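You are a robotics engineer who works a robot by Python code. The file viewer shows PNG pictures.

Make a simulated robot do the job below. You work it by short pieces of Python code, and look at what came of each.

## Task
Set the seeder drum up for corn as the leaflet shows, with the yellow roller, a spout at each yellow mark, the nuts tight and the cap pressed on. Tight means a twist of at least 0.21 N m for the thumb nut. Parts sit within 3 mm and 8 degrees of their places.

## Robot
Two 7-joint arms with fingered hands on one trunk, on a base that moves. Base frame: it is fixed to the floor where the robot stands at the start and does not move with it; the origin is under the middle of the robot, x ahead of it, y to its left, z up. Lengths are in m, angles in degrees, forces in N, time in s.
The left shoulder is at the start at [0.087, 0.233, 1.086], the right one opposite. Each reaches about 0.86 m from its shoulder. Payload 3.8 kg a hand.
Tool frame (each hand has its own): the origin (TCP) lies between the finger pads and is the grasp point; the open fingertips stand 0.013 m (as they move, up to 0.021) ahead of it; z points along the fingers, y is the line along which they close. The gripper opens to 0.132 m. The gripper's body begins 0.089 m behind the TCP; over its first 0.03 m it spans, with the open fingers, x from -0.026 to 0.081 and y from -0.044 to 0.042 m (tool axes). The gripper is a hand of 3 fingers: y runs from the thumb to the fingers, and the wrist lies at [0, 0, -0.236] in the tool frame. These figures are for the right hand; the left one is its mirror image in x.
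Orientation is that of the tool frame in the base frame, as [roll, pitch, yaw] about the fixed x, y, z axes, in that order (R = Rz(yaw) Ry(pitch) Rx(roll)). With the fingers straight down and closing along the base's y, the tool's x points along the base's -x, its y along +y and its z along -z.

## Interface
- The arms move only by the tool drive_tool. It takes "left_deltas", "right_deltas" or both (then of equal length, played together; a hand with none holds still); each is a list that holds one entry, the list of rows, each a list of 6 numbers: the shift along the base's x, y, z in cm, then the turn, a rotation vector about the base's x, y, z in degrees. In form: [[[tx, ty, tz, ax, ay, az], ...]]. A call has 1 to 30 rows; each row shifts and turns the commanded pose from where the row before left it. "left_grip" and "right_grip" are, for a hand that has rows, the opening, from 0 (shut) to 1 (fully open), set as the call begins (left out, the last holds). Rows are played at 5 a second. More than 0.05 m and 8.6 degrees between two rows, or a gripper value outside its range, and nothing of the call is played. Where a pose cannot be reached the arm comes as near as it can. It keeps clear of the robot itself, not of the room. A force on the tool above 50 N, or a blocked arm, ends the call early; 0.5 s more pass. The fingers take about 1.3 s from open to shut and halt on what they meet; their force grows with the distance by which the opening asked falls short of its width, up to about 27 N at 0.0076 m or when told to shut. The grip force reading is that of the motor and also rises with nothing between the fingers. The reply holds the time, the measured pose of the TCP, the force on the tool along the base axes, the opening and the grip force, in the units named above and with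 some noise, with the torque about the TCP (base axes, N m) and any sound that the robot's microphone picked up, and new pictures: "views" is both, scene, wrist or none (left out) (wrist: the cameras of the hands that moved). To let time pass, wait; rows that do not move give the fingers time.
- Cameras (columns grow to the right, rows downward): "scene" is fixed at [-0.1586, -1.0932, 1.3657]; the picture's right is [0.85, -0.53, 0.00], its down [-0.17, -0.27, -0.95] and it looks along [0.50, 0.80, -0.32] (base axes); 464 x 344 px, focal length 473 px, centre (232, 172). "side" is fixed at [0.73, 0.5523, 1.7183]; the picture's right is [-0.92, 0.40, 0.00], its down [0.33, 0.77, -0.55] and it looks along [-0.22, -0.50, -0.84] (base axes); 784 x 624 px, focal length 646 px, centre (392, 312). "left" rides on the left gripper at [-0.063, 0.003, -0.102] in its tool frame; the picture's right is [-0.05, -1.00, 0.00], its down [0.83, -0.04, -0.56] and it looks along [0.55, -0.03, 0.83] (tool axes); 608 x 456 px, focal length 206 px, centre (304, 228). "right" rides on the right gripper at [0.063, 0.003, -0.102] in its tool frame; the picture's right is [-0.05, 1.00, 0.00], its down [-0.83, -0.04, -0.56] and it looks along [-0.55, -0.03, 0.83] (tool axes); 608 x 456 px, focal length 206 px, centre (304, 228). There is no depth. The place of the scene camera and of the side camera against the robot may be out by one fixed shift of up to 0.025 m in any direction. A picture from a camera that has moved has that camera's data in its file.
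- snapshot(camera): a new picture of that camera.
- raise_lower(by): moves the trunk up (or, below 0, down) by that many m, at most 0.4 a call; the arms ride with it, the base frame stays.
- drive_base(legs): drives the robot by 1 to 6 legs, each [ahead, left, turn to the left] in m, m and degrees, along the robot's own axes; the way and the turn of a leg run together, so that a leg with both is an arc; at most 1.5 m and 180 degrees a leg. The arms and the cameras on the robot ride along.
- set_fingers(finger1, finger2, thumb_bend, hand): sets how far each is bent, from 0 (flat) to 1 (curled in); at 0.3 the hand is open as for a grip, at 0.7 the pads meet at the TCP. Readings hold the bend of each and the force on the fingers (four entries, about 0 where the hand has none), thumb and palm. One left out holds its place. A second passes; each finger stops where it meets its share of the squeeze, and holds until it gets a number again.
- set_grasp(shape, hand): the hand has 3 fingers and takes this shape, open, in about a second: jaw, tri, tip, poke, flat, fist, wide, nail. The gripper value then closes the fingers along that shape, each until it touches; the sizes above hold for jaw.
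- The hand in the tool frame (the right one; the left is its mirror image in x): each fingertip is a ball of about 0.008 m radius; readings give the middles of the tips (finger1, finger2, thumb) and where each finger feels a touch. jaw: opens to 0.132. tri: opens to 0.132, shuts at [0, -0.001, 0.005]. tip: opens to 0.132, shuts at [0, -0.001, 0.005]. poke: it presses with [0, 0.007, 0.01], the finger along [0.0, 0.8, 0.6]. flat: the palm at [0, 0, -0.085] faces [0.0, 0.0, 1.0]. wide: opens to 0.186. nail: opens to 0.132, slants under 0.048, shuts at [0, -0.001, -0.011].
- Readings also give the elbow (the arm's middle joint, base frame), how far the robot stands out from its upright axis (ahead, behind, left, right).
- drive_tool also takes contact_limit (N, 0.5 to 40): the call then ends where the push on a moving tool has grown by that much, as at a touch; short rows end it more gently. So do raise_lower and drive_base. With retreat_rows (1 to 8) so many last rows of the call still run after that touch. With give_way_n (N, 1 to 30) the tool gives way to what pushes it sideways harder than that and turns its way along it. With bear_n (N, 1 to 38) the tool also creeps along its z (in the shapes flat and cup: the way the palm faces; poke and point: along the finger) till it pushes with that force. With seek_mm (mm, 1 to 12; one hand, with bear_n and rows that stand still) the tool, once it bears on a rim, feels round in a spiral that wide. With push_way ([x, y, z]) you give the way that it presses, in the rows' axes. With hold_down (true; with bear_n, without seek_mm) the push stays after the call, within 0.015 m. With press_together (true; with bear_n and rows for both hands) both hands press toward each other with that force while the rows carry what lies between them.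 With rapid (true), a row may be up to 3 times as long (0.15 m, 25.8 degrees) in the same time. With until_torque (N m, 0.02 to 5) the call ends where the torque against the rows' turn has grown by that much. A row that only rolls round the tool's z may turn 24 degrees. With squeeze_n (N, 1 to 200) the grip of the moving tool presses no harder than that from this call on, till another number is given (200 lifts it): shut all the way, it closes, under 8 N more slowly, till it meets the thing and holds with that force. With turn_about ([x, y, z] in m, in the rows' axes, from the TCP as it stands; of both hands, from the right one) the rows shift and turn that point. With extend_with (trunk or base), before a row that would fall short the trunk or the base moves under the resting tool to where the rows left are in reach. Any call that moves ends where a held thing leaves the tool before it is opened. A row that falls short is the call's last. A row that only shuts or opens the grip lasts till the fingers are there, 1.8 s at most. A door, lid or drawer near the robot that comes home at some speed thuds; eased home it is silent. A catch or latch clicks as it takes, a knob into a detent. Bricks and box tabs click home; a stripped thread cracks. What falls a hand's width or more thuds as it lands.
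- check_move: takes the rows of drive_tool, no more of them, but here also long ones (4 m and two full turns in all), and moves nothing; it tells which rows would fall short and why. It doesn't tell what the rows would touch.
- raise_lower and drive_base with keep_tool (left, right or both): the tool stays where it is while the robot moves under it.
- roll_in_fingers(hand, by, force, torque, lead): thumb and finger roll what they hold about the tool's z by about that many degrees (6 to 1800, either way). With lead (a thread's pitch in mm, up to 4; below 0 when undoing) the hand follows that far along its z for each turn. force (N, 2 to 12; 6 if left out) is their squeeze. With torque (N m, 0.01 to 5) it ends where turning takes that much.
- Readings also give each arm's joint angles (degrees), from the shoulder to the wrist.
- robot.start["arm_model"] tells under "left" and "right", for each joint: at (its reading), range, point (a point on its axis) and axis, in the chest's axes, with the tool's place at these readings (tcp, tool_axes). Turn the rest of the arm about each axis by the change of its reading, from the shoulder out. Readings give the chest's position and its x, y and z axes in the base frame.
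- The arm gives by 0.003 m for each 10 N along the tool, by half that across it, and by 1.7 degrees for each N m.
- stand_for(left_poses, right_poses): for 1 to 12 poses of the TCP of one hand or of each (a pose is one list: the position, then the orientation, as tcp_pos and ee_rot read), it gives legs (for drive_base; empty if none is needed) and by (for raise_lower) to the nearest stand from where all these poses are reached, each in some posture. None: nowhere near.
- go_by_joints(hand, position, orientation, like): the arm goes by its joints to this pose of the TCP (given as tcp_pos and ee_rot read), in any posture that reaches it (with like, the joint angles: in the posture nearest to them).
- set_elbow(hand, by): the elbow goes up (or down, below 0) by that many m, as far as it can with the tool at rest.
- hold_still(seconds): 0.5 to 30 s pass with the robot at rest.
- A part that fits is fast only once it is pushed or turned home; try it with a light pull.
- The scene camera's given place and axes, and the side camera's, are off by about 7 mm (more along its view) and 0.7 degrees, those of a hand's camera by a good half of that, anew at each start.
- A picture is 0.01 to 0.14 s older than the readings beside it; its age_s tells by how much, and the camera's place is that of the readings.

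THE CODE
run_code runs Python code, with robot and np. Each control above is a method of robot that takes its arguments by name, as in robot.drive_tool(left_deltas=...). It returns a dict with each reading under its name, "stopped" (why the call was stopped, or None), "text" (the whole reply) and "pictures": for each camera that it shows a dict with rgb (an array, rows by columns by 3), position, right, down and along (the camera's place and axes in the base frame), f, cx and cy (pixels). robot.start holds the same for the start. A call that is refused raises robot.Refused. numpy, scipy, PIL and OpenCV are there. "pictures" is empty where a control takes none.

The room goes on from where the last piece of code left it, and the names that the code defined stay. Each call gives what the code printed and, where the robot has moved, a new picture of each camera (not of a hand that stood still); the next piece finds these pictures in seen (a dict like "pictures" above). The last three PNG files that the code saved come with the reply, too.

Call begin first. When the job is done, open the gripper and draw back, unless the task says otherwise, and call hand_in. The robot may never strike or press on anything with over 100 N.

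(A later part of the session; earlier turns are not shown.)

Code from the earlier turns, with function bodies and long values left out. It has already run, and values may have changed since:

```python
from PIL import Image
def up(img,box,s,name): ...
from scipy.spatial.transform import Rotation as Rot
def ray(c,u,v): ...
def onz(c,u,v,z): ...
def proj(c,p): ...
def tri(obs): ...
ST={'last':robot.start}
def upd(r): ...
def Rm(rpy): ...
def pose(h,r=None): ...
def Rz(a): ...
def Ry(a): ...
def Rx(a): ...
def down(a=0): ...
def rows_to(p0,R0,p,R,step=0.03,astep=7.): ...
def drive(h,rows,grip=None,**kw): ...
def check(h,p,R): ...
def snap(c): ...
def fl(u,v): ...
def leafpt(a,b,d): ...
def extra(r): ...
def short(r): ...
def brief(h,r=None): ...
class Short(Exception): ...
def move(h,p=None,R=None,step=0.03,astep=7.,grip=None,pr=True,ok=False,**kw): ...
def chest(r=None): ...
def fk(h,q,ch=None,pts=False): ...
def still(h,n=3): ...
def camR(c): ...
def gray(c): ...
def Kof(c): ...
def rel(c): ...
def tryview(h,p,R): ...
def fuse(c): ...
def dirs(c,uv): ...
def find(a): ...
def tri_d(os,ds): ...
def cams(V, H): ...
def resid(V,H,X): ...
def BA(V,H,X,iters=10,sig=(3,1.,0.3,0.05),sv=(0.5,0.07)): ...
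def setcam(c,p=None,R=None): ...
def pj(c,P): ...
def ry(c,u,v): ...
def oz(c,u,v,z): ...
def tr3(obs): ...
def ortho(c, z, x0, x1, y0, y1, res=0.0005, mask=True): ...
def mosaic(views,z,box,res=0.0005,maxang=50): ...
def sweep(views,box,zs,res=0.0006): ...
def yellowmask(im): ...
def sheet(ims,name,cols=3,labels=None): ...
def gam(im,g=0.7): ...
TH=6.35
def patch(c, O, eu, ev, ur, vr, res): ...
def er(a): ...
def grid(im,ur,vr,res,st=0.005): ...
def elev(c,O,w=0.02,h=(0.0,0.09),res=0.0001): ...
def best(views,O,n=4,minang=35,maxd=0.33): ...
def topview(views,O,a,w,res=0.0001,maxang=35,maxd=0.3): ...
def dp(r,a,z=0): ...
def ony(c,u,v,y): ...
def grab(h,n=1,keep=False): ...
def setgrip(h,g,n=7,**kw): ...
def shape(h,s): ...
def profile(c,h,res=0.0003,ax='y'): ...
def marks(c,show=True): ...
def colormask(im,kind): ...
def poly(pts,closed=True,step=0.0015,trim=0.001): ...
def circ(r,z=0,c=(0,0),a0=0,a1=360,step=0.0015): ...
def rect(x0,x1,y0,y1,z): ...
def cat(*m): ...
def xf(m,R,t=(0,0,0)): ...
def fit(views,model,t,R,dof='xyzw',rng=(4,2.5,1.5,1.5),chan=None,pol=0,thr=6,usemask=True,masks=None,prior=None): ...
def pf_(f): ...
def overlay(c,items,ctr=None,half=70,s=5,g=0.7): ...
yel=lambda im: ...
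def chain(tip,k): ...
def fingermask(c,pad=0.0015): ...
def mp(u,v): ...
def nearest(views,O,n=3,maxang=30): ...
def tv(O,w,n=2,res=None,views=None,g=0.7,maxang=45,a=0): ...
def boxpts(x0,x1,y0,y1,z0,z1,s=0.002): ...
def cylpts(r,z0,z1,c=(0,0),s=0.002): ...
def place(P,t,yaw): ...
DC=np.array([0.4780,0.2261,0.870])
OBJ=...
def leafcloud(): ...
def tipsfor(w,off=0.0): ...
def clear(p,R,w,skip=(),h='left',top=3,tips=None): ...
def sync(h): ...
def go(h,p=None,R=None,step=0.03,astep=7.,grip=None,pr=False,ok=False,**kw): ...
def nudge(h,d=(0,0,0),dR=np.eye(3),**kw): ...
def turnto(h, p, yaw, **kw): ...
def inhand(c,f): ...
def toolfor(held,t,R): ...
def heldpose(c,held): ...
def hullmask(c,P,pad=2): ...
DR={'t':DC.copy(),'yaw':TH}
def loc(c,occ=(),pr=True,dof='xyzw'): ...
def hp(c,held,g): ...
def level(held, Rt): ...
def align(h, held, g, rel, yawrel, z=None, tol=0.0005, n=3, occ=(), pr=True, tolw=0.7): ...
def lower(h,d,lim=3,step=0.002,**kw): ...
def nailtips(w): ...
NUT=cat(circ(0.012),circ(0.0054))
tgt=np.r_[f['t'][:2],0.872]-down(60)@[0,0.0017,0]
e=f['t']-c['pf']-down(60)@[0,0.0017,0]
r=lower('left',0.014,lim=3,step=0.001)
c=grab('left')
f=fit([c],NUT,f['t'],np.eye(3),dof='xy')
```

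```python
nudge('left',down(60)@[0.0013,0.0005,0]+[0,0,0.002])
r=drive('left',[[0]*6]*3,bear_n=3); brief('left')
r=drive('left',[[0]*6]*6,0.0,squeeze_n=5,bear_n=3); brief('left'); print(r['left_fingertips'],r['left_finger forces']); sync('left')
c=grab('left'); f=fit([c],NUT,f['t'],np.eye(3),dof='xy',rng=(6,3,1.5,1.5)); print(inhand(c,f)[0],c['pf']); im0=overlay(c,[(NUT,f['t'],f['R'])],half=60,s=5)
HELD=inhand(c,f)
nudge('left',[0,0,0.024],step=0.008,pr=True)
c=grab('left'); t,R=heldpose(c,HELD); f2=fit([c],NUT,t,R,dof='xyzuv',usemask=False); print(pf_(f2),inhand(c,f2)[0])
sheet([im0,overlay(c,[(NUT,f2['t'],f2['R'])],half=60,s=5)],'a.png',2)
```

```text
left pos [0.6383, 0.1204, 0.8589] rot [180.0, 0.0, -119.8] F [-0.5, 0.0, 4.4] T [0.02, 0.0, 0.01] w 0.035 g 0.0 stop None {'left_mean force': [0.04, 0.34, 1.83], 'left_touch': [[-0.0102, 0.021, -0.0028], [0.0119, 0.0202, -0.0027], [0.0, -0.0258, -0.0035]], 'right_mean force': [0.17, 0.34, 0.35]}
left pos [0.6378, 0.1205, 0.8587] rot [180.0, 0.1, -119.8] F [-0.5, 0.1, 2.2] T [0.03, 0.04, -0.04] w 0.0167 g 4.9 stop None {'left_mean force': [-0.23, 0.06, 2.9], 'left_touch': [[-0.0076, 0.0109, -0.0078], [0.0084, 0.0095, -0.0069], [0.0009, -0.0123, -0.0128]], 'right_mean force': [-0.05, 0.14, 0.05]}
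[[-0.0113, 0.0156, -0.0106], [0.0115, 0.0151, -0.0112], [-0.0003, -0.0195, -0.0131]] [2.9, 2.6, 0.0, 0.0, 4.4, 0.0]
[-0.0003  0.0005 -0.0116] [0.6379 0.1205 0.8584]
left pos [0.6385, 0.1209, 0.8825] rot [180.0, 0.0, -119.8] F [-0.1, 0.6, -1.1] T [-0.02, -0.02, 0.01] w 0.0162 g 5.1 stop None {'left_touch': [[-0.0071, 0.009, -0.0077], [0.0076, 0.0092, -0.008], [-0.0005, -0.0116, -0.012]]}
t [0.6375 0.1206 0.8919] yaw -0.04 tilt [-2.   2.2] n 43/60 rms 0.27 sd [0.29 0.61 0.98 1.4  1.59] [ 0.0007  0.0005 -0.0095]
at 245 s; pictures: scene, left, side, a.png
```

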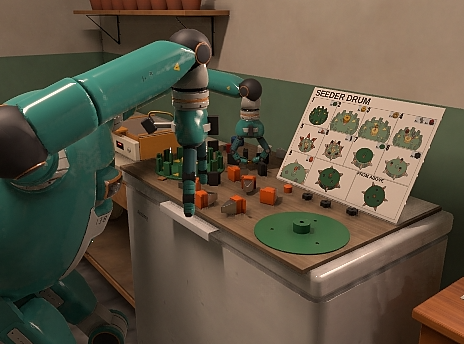

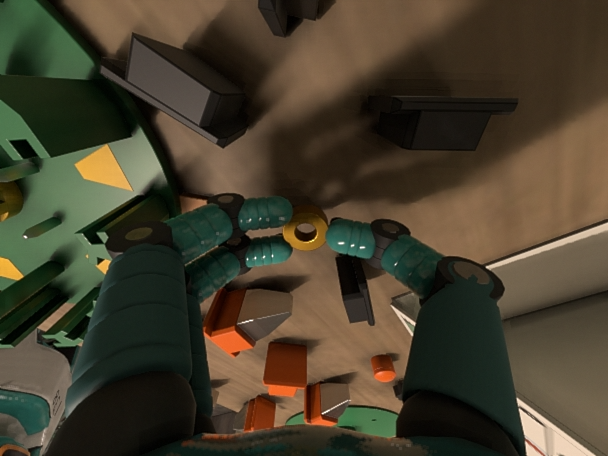

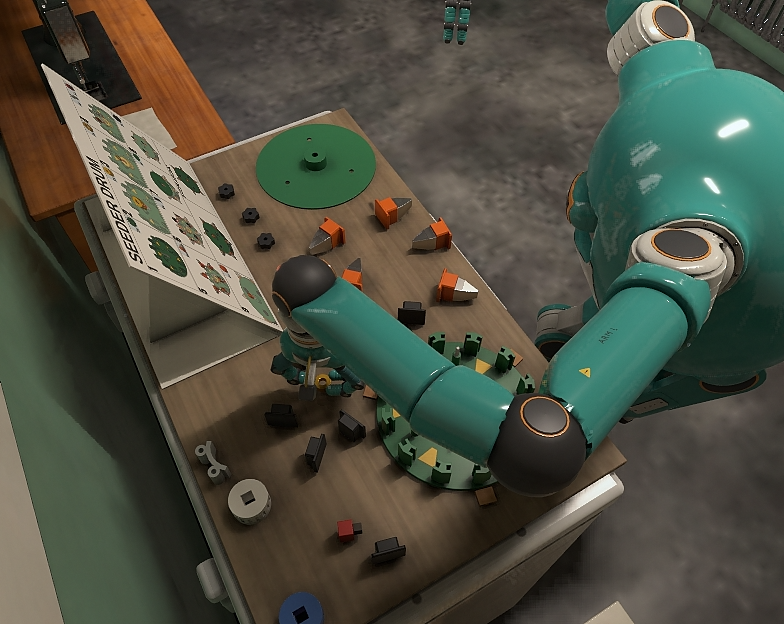

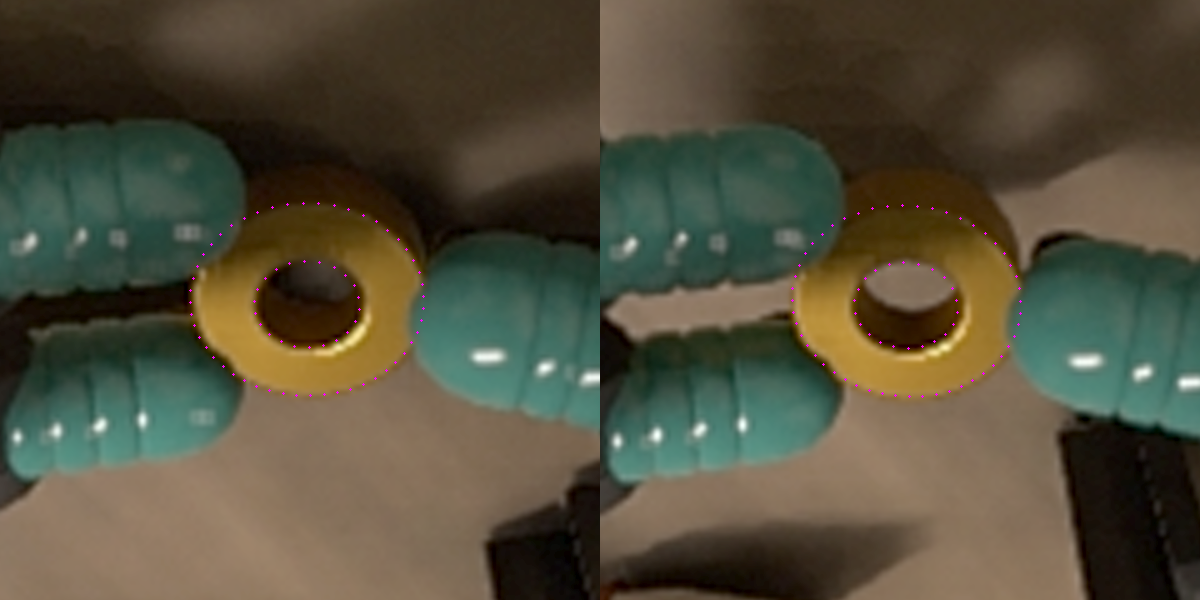

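```python
HELD=(np.array([0.0,0.0005,-0.011]),down(0).T)
DR['t']=np.array([0.4776,0.2261,0.870]); DR['yaw']=6.3
nudge('left',[0,0,0.09],step=0.015)
pt,Rt=toolfor(HELD,DR['t']+[0,0,0.0795+0.008+0.006],Rz(120))
go('left',pt+[0,0,0.015],Rt,step=0.02); go('left',pt,Rt,pr=True); print(ST['last']['left_joint angles'])
c,fd,e=align('left',HELD,'nut',(0,0),120-6.3,z=0.0795+0.008+0.004,tol=0.0004,tolw=2)
t,R=heldpose(c,HELD)
SH=cat(circ(0.0048,0.072),circ(0.0025,0.0795))
Image.fromarray(overlay(c,[(NUT,t,R),(SH,fd['t'],fd['R'])],half=60,s=8)).save('a.png')
```

```text
left pos [0.4776, 0.2256, 0.9525] rot [180.0, -0.1, -60.0] F [0.1, 0.6, 0.2] T [0.01, 0.0, 0.0] w 0.0161 g 4.3 stop None {'left_touch': [[-0.007, 0.0103, -0.008], [0.0069, 0.0088, -0.008], [0.0007, -0.0118, -0.0116]]}
[123.7, 119.3, -79.7, 137.4, -66.8, 92.0, 108.1]
 align e [-0.1  0.2 -2. ] rot [ 0.1 -0.   0.1] h 93.5 drum [-0.9  0.  -0.3] 6.35 205 F [0.04, -0.12, -0.34]
 align e [-0.1  0.3 -0.3] rot [ 0.1 -0.   0. ] h 91.8 drum [-0.2  0.9  0. ] 6.33 212 F [-0.29, 0.19, 0.05]
at 251 s; pictures: scene, left, side, a.png
```

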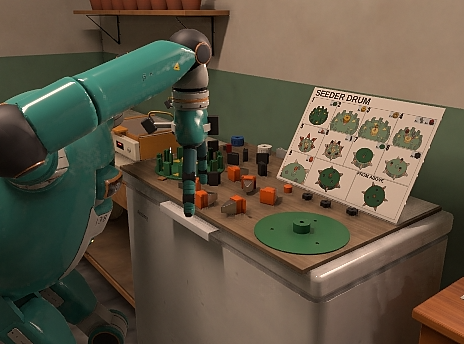

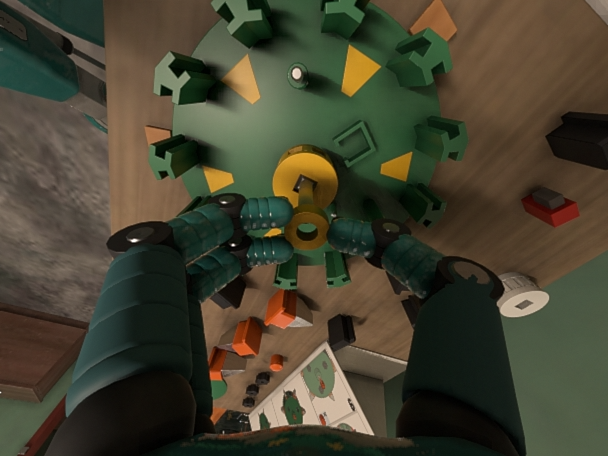

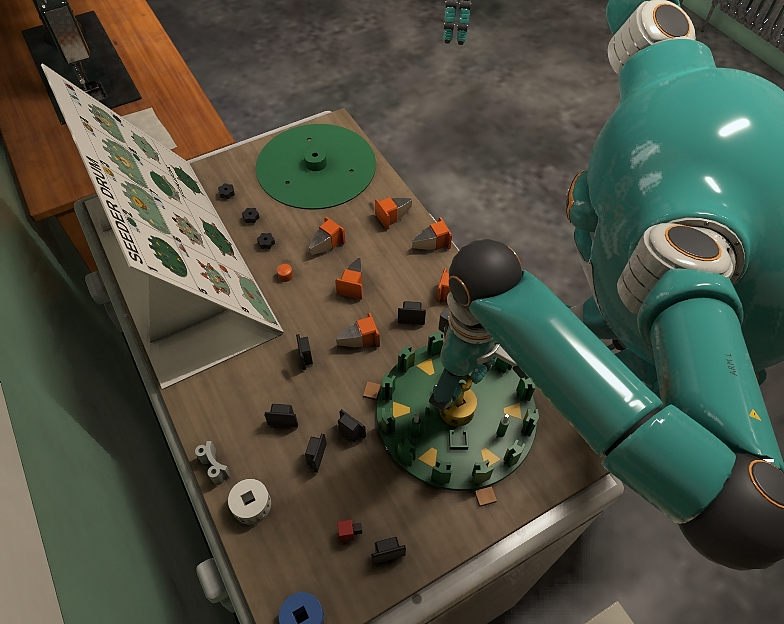

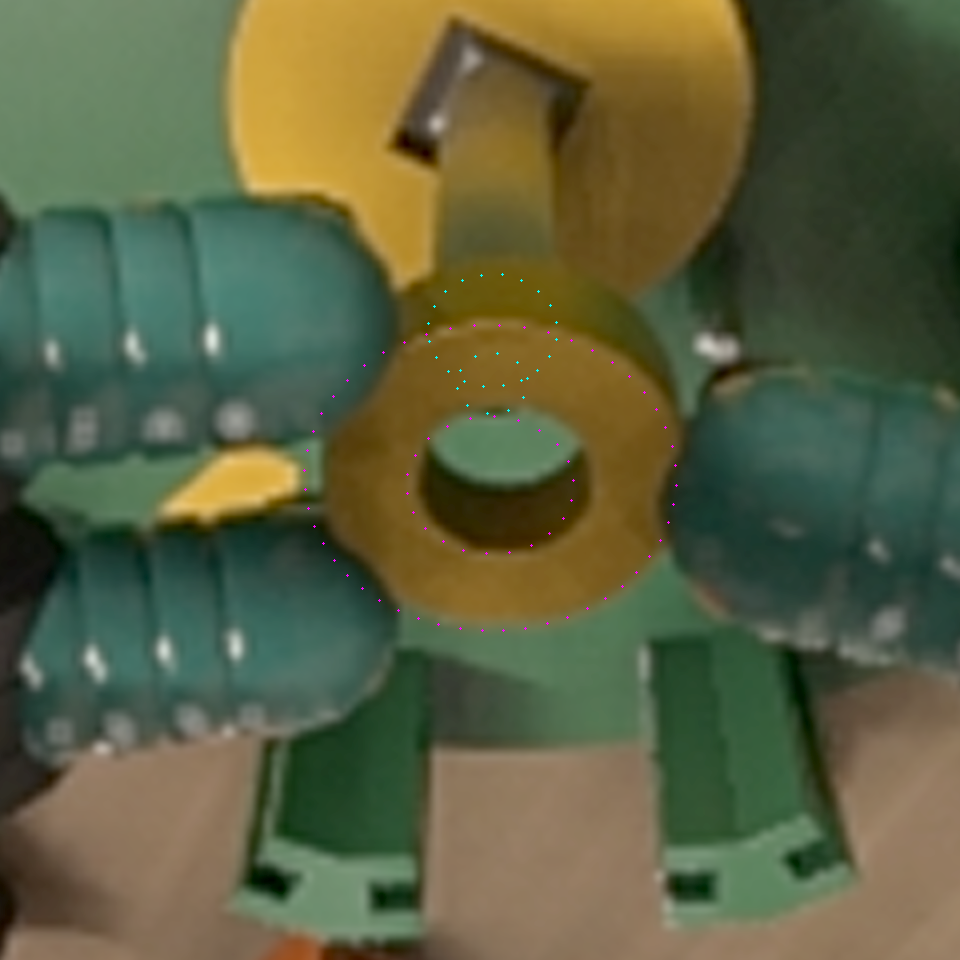

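```python
def align(h,g,rel,yawrel,z=None,tol=0.0005,n=3,occ=(),pr=True,tolw=0.7,model=None,dof='xy',usemask=True,prior=None,rng=(3,2,1.5),thr=6):
    global HELD
    for i in range(n+1):
        c=grab(h); t,R=heldpose(c,HELD)
        if model is not None:
            f=fit([c],model,t,R,dof=dof,usemask=usemask,prior=prior,rng=rng,thr=thr)
            if f['n']>10: HELD=inhand(c,f); t,R=f['t'],f['R']
            c['fit']=f
        fd=loc(c,[hp(c,HELD,g)]+list(occ),pr=False)
        T=fd['t']+fd['R']@np.array([rel[0],rel[1],0]); e=T-t; e[2]=0 if z is None else fd['t'][2]+z-t[2]
        dR=fd['R']@Rz(yawrel)@R.T; rv=Rot.from_matrix(dR).as_rotvec(degrees=True)
        if pr: print(' align e',(e*1000).round(1),'rot',rv.round(1),'h %.1f'%((t[2]-fd['t'][2])*1000),'drum',((fd['t']-DR['t'])*1000).round(1),fd['yaw'],fd['n'],'F',ST['last'][h+'_mean force'],'held',(HELD[0]*1000).round(1),'' if model is None else '%d/%d'%(f['n'],f.get('N',0)))
        if i==n or (np.linalg.norm(e[:2])<tol and abs(e[2])<0.0015 and np.abs(rv).max()<tolw): break
        if np.abs(rv).max()<tolw*0.7: dR=np.eye(3)
        lever=c['Rf']@HELD[0]
        nudge(h,e-(dR@lever-lever),dR)
    return c,fd,e
c,fd,e=align('left','nut',(0,0),120-6.3,tol=0.0004,tolw=2,model=NUT,usemask=False)
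r=lower('left',0.014,lim=2,step=0.001); brief('left')
c,fd,e=align('left','nut',(0,0),120-6.3,n=0,model=NUT,usemask=False)
t,R=heldpose(c,HELD)
Image.fromarray(overlay(c,[(NUT,t,R),(SH,fd['t'],fd['R'])],half=60,s=8)).save('a.png')
```

```text
align e [-0.6 -0.3  0. ] rot [ 0.1 -0.   0. ] h 91.9 drum [-0.2  0.9  0. ] 6.33 212 F [-0.2, -0.16, -0.21] held [ -0.4  -0.2 -11. ] 52/61
 align e [ 0.8 -0.1  0. ] rot [ 0.2 -0.   0. ] h 91.9 drum [-0.1 -0.1 -0.4] 6.38 207 F [0.01, -0.15, -0.27] held [ -0.3  -0.2 -11. ] 51/61
 align e [-0.4 -0.2  0. ] rot [ 0.1 -0.1  0. ] h 91.7 drum [-0.1  0.  -0.1] 6.33 200 F [-0.13, 0.22, -0.38] held [ -0.3   0.1 -11. ] 52/60
 align e [-0.3 -0.1  0. ] rot [ 0.1 -0.1  0. ] h 91.7 drum [-0.1  0.1 -0.1] 6.34 197 F [0.18, 0.05, -0.7] held [ -0.3   0.2 -11. ] 50/59
left pos [0.478, 0.2266, 0.9367] rot [180.0, -0.1, -60.0] F [0.2, 0.6, -0.2] T [0.01, 0.0, 0.0] w 0.0153 g 5.3 stop None {'left_touch': [[-0.0075, 0.0089, -0.0081], [0.007, 0.0088, -0.0078], [-0.0001, -0.0126, -0.0123]]}
 align e [ 0.5 -0.6  0. ] rot [ 0.1 -0.1  0.1] h 78.1 drum [-0.   0.6 -0.6] 6.36 191 F [-0.29, -0.22, -0.17] held [ -0.5   0.1 -11. ] 49/60
at 258 s; pictures: scene, left, side, a.png
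```

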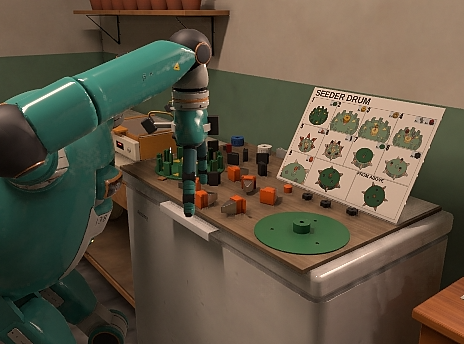

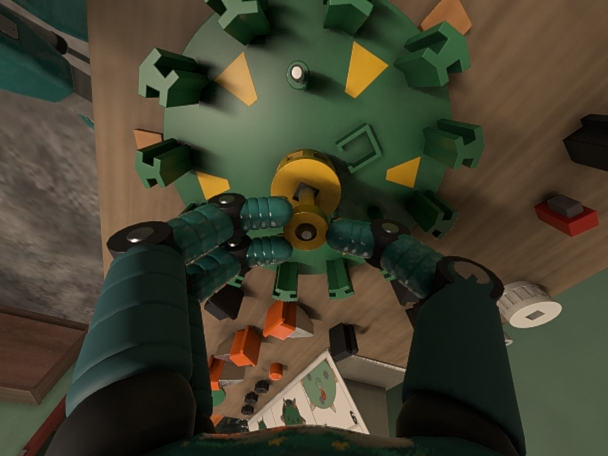

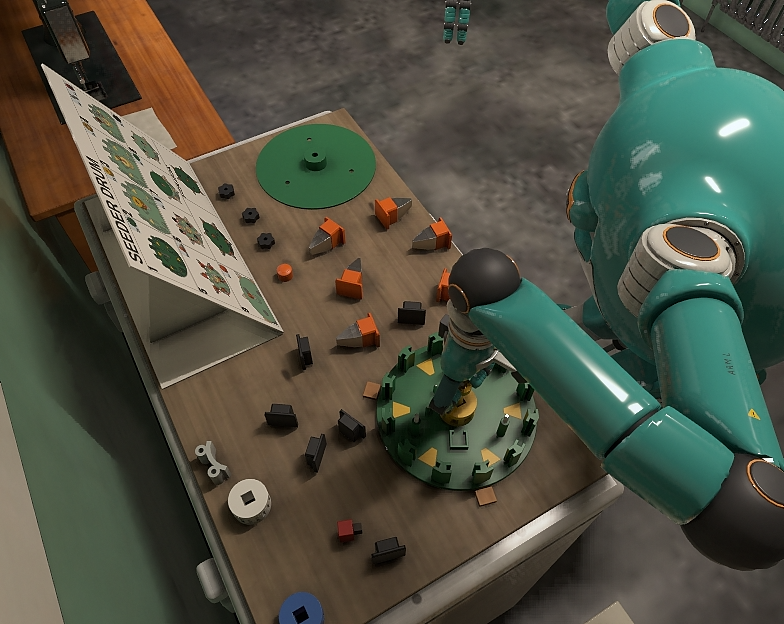

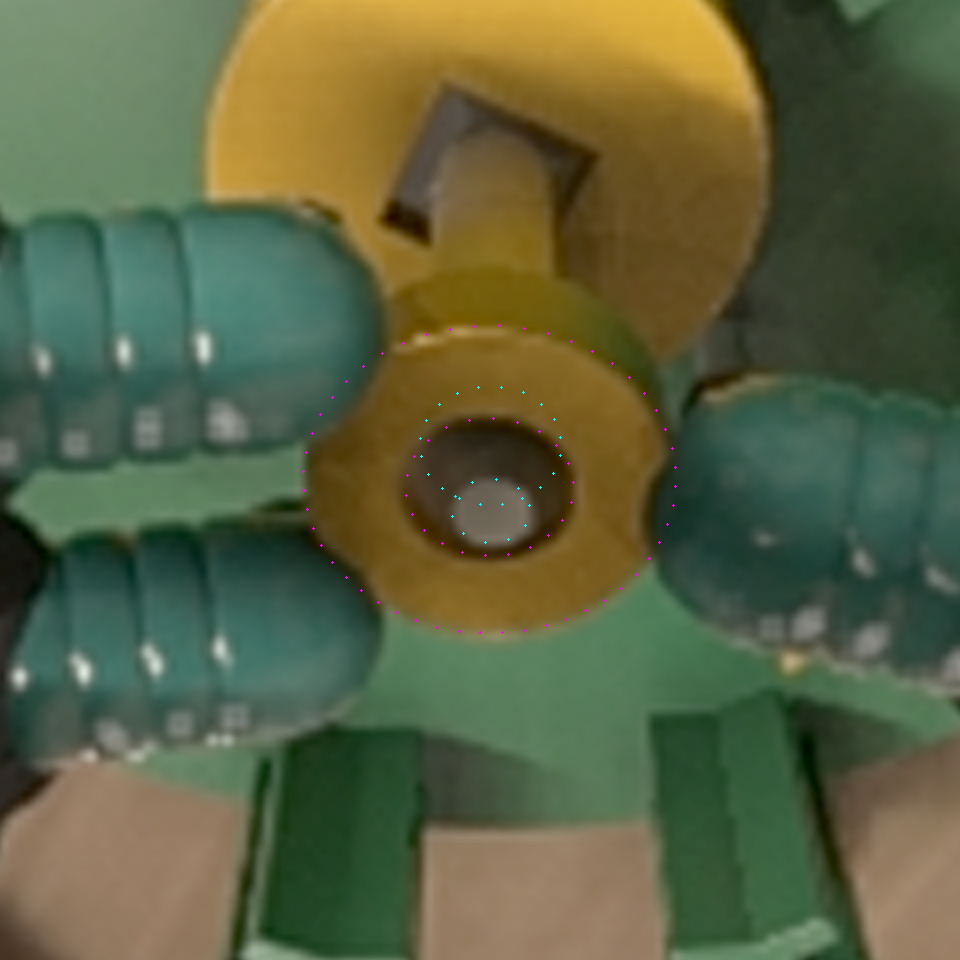

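```python
nudge('left',e*0.7)
for i in range(4):
    r=lower('left',0.011,lim=2.5,step=0.001); brief('left')
    c,fd,e=align('left','nut',(0,0),120-6.3,n=0,model=NUT,usemask=False)
    if r['stopped']: break
    if np.linalg.norm(e)>0.0005: nudge('left',e*0.7)
t,R=heldpose(c,HELD)
Image.fromarray(overlay(c,[(NUT,t,R),(SH,fd['t'],fd['R'])],half=60,s=8)).save('a.png')
```

```text
left pos [0.4786, 0.2247, 0.9268] rot [180.0, -0.1, -60.0] F [0.2, 0.2, -0.8] T [0.0, -0.01, 0.04] w 0.0152 g 4.9 stop None {'left_touch': [[-0.0072, 0.0091, -0.0079], [0.008, 0.0092, -0.0082], [0.0, -0.0119, -0.0117]]}
 align e [0.  0.9 0. ] rot [ 0.1 -0.   0. ] h 67.6 drum [ 0.1 -0.   0.3] 6.36 195 F [0.25, 0.04, -0.21] held [  0.1  -0.  -11. ] 32/47
left pos [0.4789, 0.227, 0.9162] rot [180.0, -0.1, -60.0] F [-0.4, -1.0, -0.6] T [0.01, 0.02, 0.02] w 0.015 g 6.0 stop None {'left_touch': [[-0.0065, 0.0094, -0.0076], [0.007, 0.0092, -0.009], [-0.0007, -0.0124, -0.0116]]}
 align e [-0.1 -0.3  0. ] rot [0.1 0.  0. ] h 56.4 drum [0.5 0.8 0.5] 6.42 212 F [-0.4, -0.25, -0.15] held [ -0.2  -0.  -11. ] 29/43
left pos [0.4785, 0.2254, 0.9045] rot [180.0, -0.1, -60.0] F [0.0, -0.2, -0.9] T [0.02, -0.02, 0.0] w 0.015 g 4.6 stop None {'left_touch': [[-0.0073, 0.0093, -0.0071], [0.0085, 0.0086, -0.008], [-0.0004, -0.0118, -0.012]]}
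 align e [-1.   0.2  0. ] rot [0.1 0.  0.1] h 45.8 drum [ 0.4  0.1 -0.3] 6.32 240 F [-0.23, -0.47, -0.28] held [  0.3  -0.7 -11. ] 24/44
left pos [0.477, 0.2258, 0.898] rot [180.0, -0.1, -60.0] F [-0.4, -0.3, 0.5] T [-0.01, 0.01, -0.03] w 0.0153 g 5.2 stop stopped in row 11 (left hand): the force on the tool changed by as much as was asked; the commanded pose now lies on the row's line, as far along as the tool got {'left_touch': [[-0.0072, 0.009, -0.0063], [0.0075, 0.0086, -0.0072], [0.0001, -0.0118, -0.0118]], 'stopped in row 11 (left hand)': "the force on the tool changed by as much as was asked; the commanded pose now lies on the row's line, as far along as the tool got"}
left pos [0.477, 0.2258, 0.898] rot [180.0, -0.1, -60.0] F [-0.4, -0.3, 0.5] T [-0.01, 0.01, -0.03] w 0.0153 g 5.2 stop stopped in row 11 (left hand): the force on the tool changed by as much as was asked; the commanded pose now lies on the row's line, as far along as the tool got {'left_touch': [[-0.0072, 0.009, -0.0063], [0.0075, 0.0086, -0.0072], [0.0001, -0.0118, -0.0118]], 'stopped in row 11 (left hand)': "the force on the tool changed by as much as was asked; the commanded pose now lies on the row's line, as far along as the tool got"}
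 align e [ 0.2 -0.5  0. ] rot [ 0.2 -0.   0.1] h 38.2 drum [0.2 0.4 0.2] 6.4 265 F [0.32, -0.42, 0.13] held [ -0.2  -0.5 -11. ] 31/44
at 272 s; pictures: scene, left, side, a.png
```

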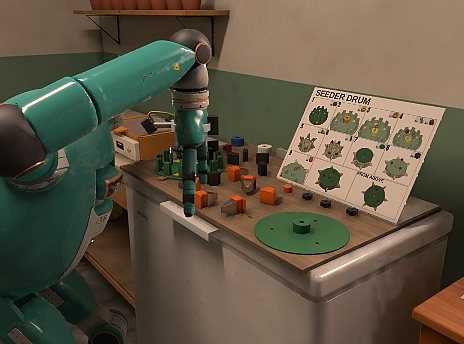

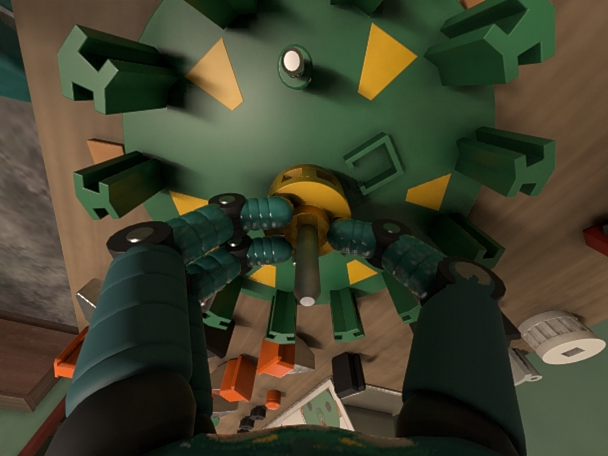

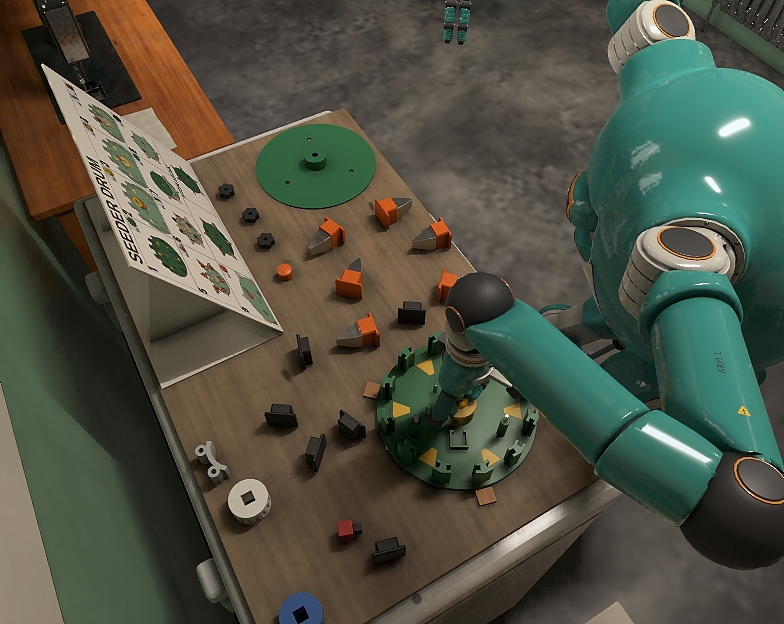

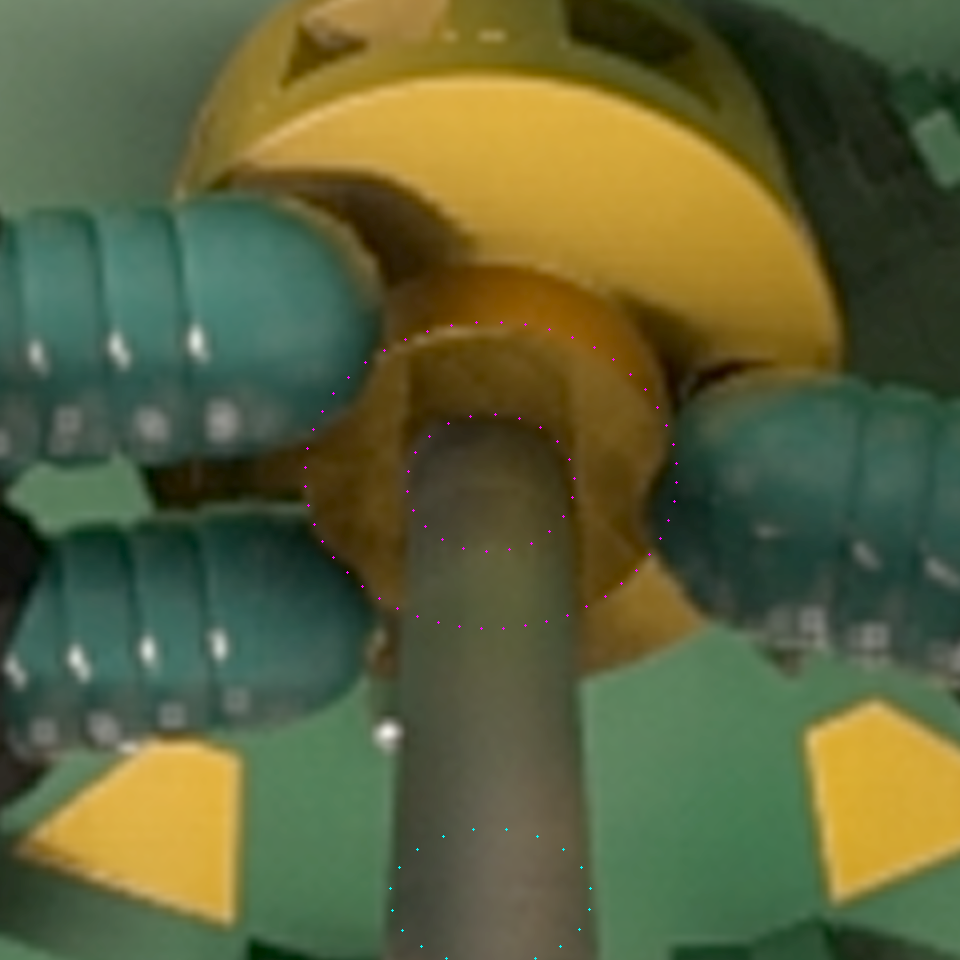

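```python
def show(h,r=None):
    r=r or ST['last']
    print('z %.4f yaw %.1f'%(r[h+'_tcp_pos'][2],(r[h+'_ee_rot'][2])%360-180),'F',r.get(h+'_mean force',r[h+'_contact_force']),'T',r[h+'_wrist_torque'],'w',r[h+'_width'],'g',r[h+'_grip_force'],'q7',r[h+'_joint angles'][6],(r['stopped'] or '')[:110],{k:v for k,v in extra(r).items() if 'mean force' not in k and 'touch' not in k and 'stopped' not in k} or '')
r=drive('left',[[0]*6]*3,0.0,squeeze_n=10); show('left'); print(r['left_touch'],r['left_fingertips'])
for i in range(4):
    r=drive('left',[[0,0,0,0,0,-5]]*6,until_torque=0.12); show('left')
    if r['stopped']: break
sync('left')
c=grab('left'); fd=loc(c,[hp(c,HELD,'nut')]); brief('left')
```

```text
z 0.8981 yaw 120.0 F [0.16, -0.17, 0.24] T [-0.02, 0.05, -0.01] w 0.0153 g 10.2 q7 108.7  
[[-0.008, 0.009, -0.0071], [0.0069, 0.0097, -0.0059], [0.0002, -0.0124, -0.0112]] [[-0.0121, 0.0133, -0.0107], [0.0119, 0.0136, -0.0115], [0.0008, -0.018, -0.0115]]
z 0.8982 yaw 89.8 F [-0.2, 0.6, 0.1] T [0.0, 0.0, 0.02] w 0.0153 g 10.4 q7 78.4  
z 0.8981 yaw 59.6 F [-0.3, -0.5, 0.8] T [-0.01, 0.01, -0.03] w 0.0153 g 10.5 q7 48.3  
z 0.8979 yaw 29.7 F [-0.1, 0.1, 1.9] T [0.02, -0.01, 0.03] w 0.0154 g 10.0 q7 18.6  
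z 0.8981 yaw -0.2 F [0.2, 0.1, -0.1] T [0.0, 0.05, 0.01] w 0.0151 g 10.4 q7 -11.2  
 drum d [-0.4  0.2  0.7] yaw 6.34 n 256 / 266 sd [0.04 0.04 0.07 0.03]
left pos [0.4768, 0.2261, 0.8981] rot [179.9, 0.0, 180.0] F [0.5, -0.3, -0.6] T [0.02, -0.01, 0.02] w 0.0151 g 10.3 stop None {'left_mean force': [0.28, 0.37, -0.05], 'left_touch': [[-0.0065, 0.0094, -0.0061], [0.0067, 0.0095, -0.0064], [0.0, -0.0107, -0.0121]], 'right_mean force': [0.21, 0.29, 0.48]}
at 279 s; pictures: scene, left, side
```

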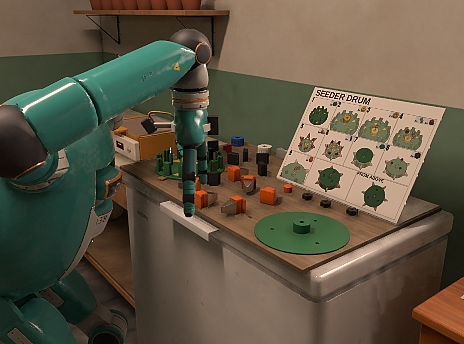

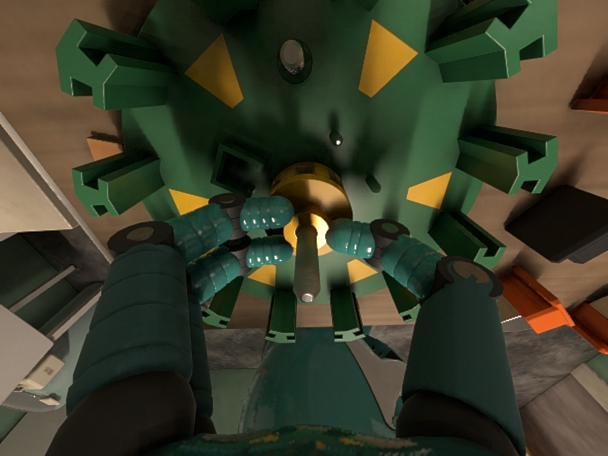

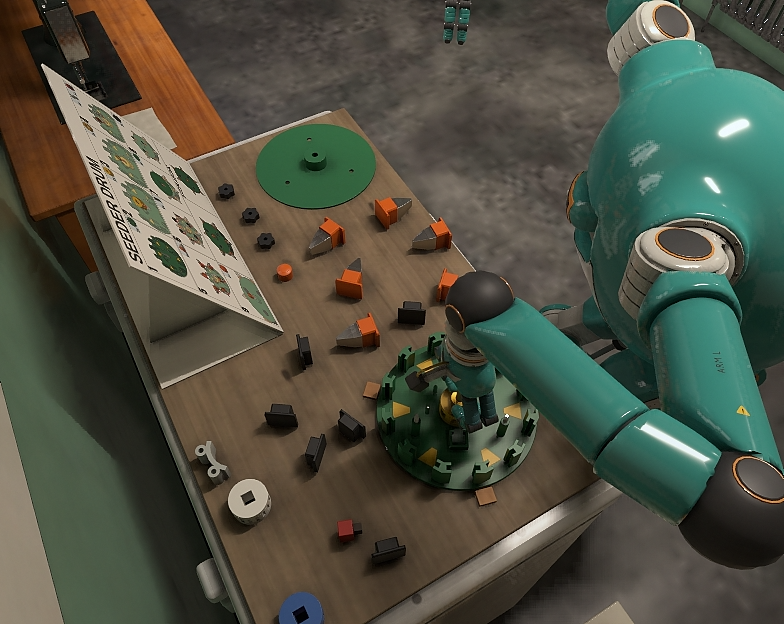

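```python
r=drive('left',[[0]*6]*3,bear_n=2); show('left')
for i in range(5):
    r=drive('left',[[0,0,0,0,0,-5]]*6,until_torque=0.12,bear_n=2); show('left')
    if r['stopped']: break
sync('left')
c=grab('left'); fd=loc(c,[hp(c,HELD,'nut')]); brief('left')
```

```text
z 0.8979 yaw 0.0 F [0.16, -0.07, 1.92] T [0.03, -0.03, -0.01] w 0.0152 g 10.0 q7 -11.0  
z 0.8980 yaw -30.4 F [1.0, 1.4, -0.2] T [0.02, -0.01, -0.02] w 0.0151 g 10.2 q7 -41.5  
z 0.8978 yaw -60.2 F [2.3, 1.3, 3.5] T [0.02, -0.04, 0.02] w 0.0152 g 9.9 q7 -71.4  
z 0.8979 yaw -89.8 F [1.3, 1.4, 2.9] T [0.0, -0.02, 0.01] w 0.0151 g 10.1 q7 -100.9  
z 0.8980 yaw -120.0 F [2.9, 0.5, 0.2] T [-0.02, 0.0, 0.02] w 0.0151 g 9.8 q7 -131.2  
z 0.8978 yaw -150.3 F [3.8, -1.3, -0.4] T [0.01, 0.03, 0.05] w 0.0152 g 10.1 q7 -162.1  
 drum d [-0.8 -0.   0. ] yaw 6.35 n 165 / 179 sd [0.04 0.05 0.08 0.04]
left pos [0.4774, 0.2258, 0.8978] rot [179.5, -0.1, 29.7] F [2.8, -0.7, -0.6] T [-0.03, 0.03, -0.01] w 0.0152 g 10.0 stop None {'left_mean force': [2.91, -0.14, 0.54], 'left_touch': [[-0.0073, 0.0089, -0.0058], [0.0072, 0.0098, -0.0066], [-0.0004, -0.0123, -0.0116]], 'right_mean force': [-0.27, -0.64, 0.3]}
at 289 s; pictures: scene, left, side
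```

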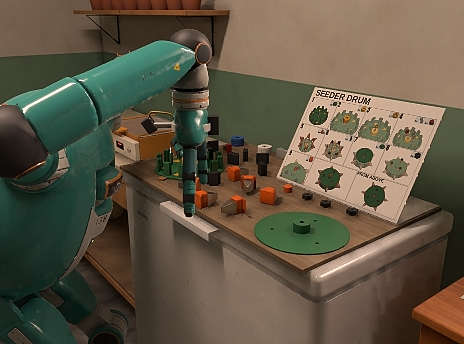

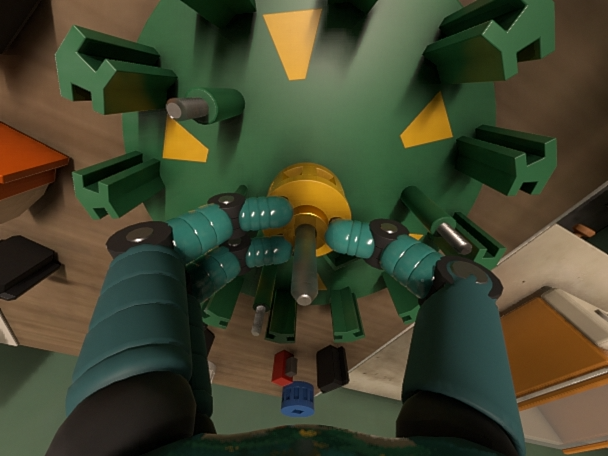

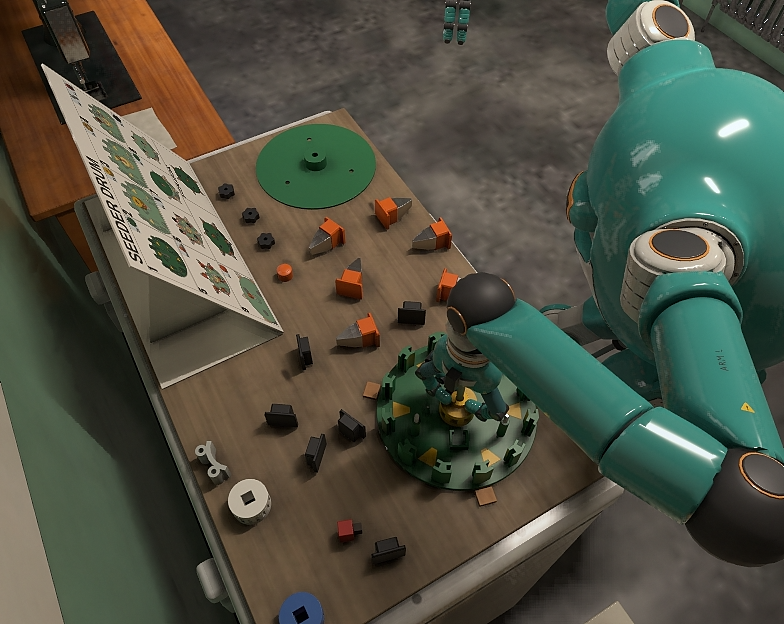

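```python
nudge('left',[0.0008,0,0]); still('left',1); show('left')
for i in range(3):
    r=nudge('left',[0,0,0.001],step=0.0005,contact_limit=3); still('left',1); show('left'); print(ST['last']['left_touch'],ST['last']['left_fingertips'])
    if ST['last']['left_mean force'][2]<-2.5 or r['stopped']: break
c=grab('left'); fd=loc(c,[hp(c,HELD,'nut')]); t,R=heldpose(c,HELD)
Image.fromarray(overlay(c,[(NUT,t,R),(SH,fd['t'],fd['R'])],half=60,s=8)).save('a.png')
```

```text
z 0.8978 yaw -150.2 F [1.24, 0.23, 0.14] T [-0.01, -0.01, 0.0] w 0.0152 g 9.9 q7 -161.9  
z 0.8981 yaw -150.1 F [0.21, -0.16, -0.29] T [0.01, 0.01, -0.01] w 0.0152 g 10.0 q7 -161.9  
[[-0.0072, 0.0091, -0.0062], [0.0067, 0.0086, -0.0059], [-0.0013, -0.0127, -0.0124]] [[-0.012, 0.0151, -0.0108], [0.0119, 0.0136, -0.0115], [-0.0001, -0.0184, -0.0119]]
z 0.8981 yaw -150.1 F [0.39, -0.16, -0.2] T [-0.03, 0.0, 0.03] w 0.0152 g 9.4 q7 -161.9  
[[-0.0067, 0.0093, -0.0062], [0.0071, 0.0082, -0.006], [-0.0012, -0.0117, -0.0113]] [[-0.012, 0.0151, -0.0108], [0.0119, 0.0136, -0.0115], [-0.0001, -0.0184, -0.0119]]
z 0.8999 yaw -150.1 F [0.2, 0.02, -0.48] T [0.01, -0.01, -0.02] w 0.0152 g 9.9 q7 -161.9  
[[-0.0077, 0.0091, -0.0057], [0.0069, 0.0097, -0.0062], [-0.0011, -0.0118, -0.0124]] [[-0.012, 0.0151, -0.0108], [0.0119, 0.0136, -0.0115], [-0.0001, -0.0184, -0.0119]]
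 drum d [-0.  -0.   0.5] yaw 6.36 n 161 / 176 sd [0.04 0.05 0.08 0.04]
at 294 s; pictures: scene, side, a.png
```

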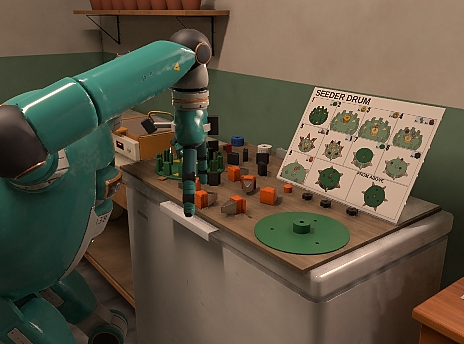

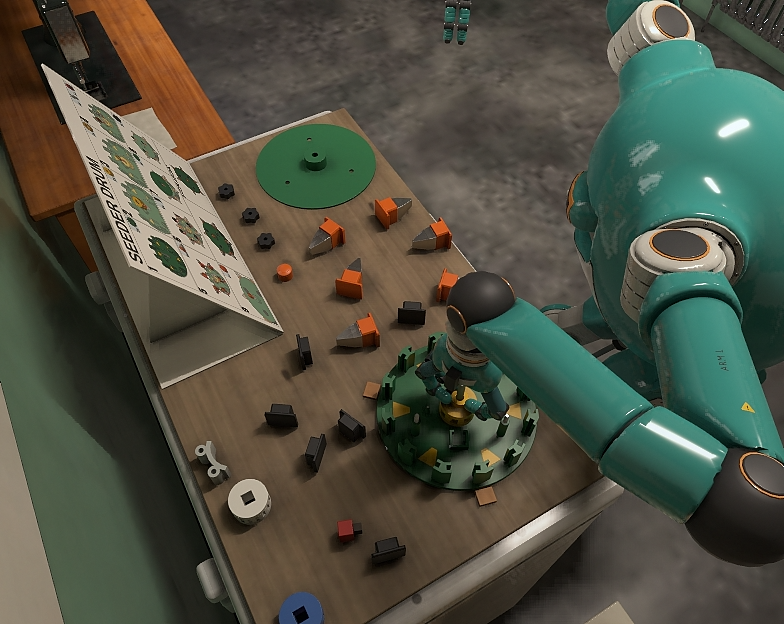

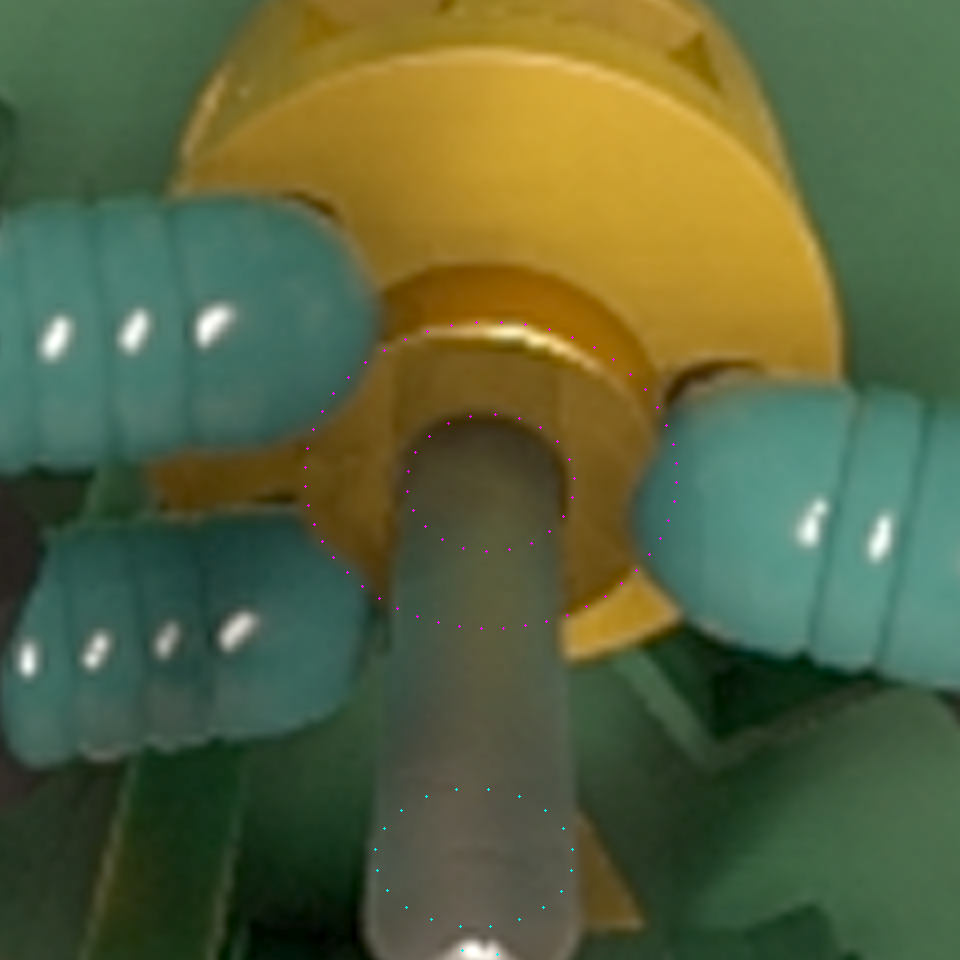

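```python
r=lower('left',0.004,lim=2,step=0.0005); show('left')
r=setgrip('left',0.03/0.132,4); show('left')
nudge('left',[0,0,0.006],step=0.003); r=setgrip('left',0.036/0.132,3)
nudge('left',[0,0,0.04],step=0.01)
NV=[]
for yw in (-120,-30,60,120):
    turnto('left',[0.4776,0.2261,0.945],yw) if yw==-120 else go('left',[0.4776,0.2261,0.945],down(yw))
    c=grab('left'); fd=loc(c); c['C']=c['C']-(fd['t']-DR['t']); c['pf']=c['pf']-(fd['t']-DR['t']); NV.append(c)
f=fit(NV,circ(0.012),DR['t']+[0,0,0.038],np.eye(3),dof='xyz'); print(pf_(f),(f['t']-DR['t'])*1000)
f2=fit(NV,circ(0.025),DR['t']+[0,0,0.03],np.eye(3),dof='xyz'); print(pf_(f2),(f2['t']-DR['t'])*1000)
sheet([overlay(c,[(circ(0.012),f['t'],f['R']),(circ(0.012,0),f2['t'],f['R']),(circ(0.025),f2['t'],f['R'])],half=40,s=8) for c in NV],'a.png',2)
```

```text
left pos [0.4789, 0.2262, 0.8986] rot [179.5, 0.0, 29.9] F [0.1, -0.1, -0.1] T [0.0, 0.01, -0.03] w 0.015 g 9.5 stop stopped in row 7 (left hand): the force on the tool changed by as much as was asked; the commanded pose now lies on the row's line, as far along as the tool got {'left_touch': [[-0.0076, 0.0088, -0.0051], [0.0066, 0.0092, -0.0074], [-0.0009, -0.0118, -0.0123]], 'stopped in row 7 (left hand)': "the force on the tool changed by as much as was asked; the commanded pose now lies on the row's line, as far along as the tool got"}
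z 0.8986 yaw -150.1 F [0.1, -0.1, -0.1] T [0.0, 0.01, -0.03] w 0.015 g 9.5 q7 -161.9 stopped in row 7 (left hand): the force on the tool changed by as much as was asked; the commanded pose now li 
z 0.8987 yaw -150.2 F [0.39, -0.15, 0.54] T [0.0, 0.01, 0.04] w 0.0299 g 0.0 q7 -161.9  
 drum d [ 0.1  0.6 -0.3] yaw 6.38 n 228 / 238 sd [0.05 0.05 0.12 0.04]
 drum d [-1.   0.1  0.5] yaw 6.34 n 261 / 267 sd [0.05 0.05 0.12 0.04]
 drum d [ 0.1  0.9 -0.2] yaw 6.34 n 216 / 226 sd [0.06 0.05 0.13 0.04]
 drum d [0.4 0.6 0.7] yaw 6.38 n 222 / 232 sd [0.06 0.05 0.12 0.04]
t [0.4776 0.2257 0.9091] yaw 0.00 tilt [0. 0.] n 109/145 rms 0.40 sd [0.1  0.09 0.25] [ 0.0114 -0.4015 39.125 ]
t [0.4774 0.2259 0.8995] yaw 0.00 tilt [0. 0.] n 359/369 rms 0.20 sd [0.04 0.04 0.09] [-0.1569 -0.2297 29.5356]
at 313 s; pictures: scene, left, side, a.png
```

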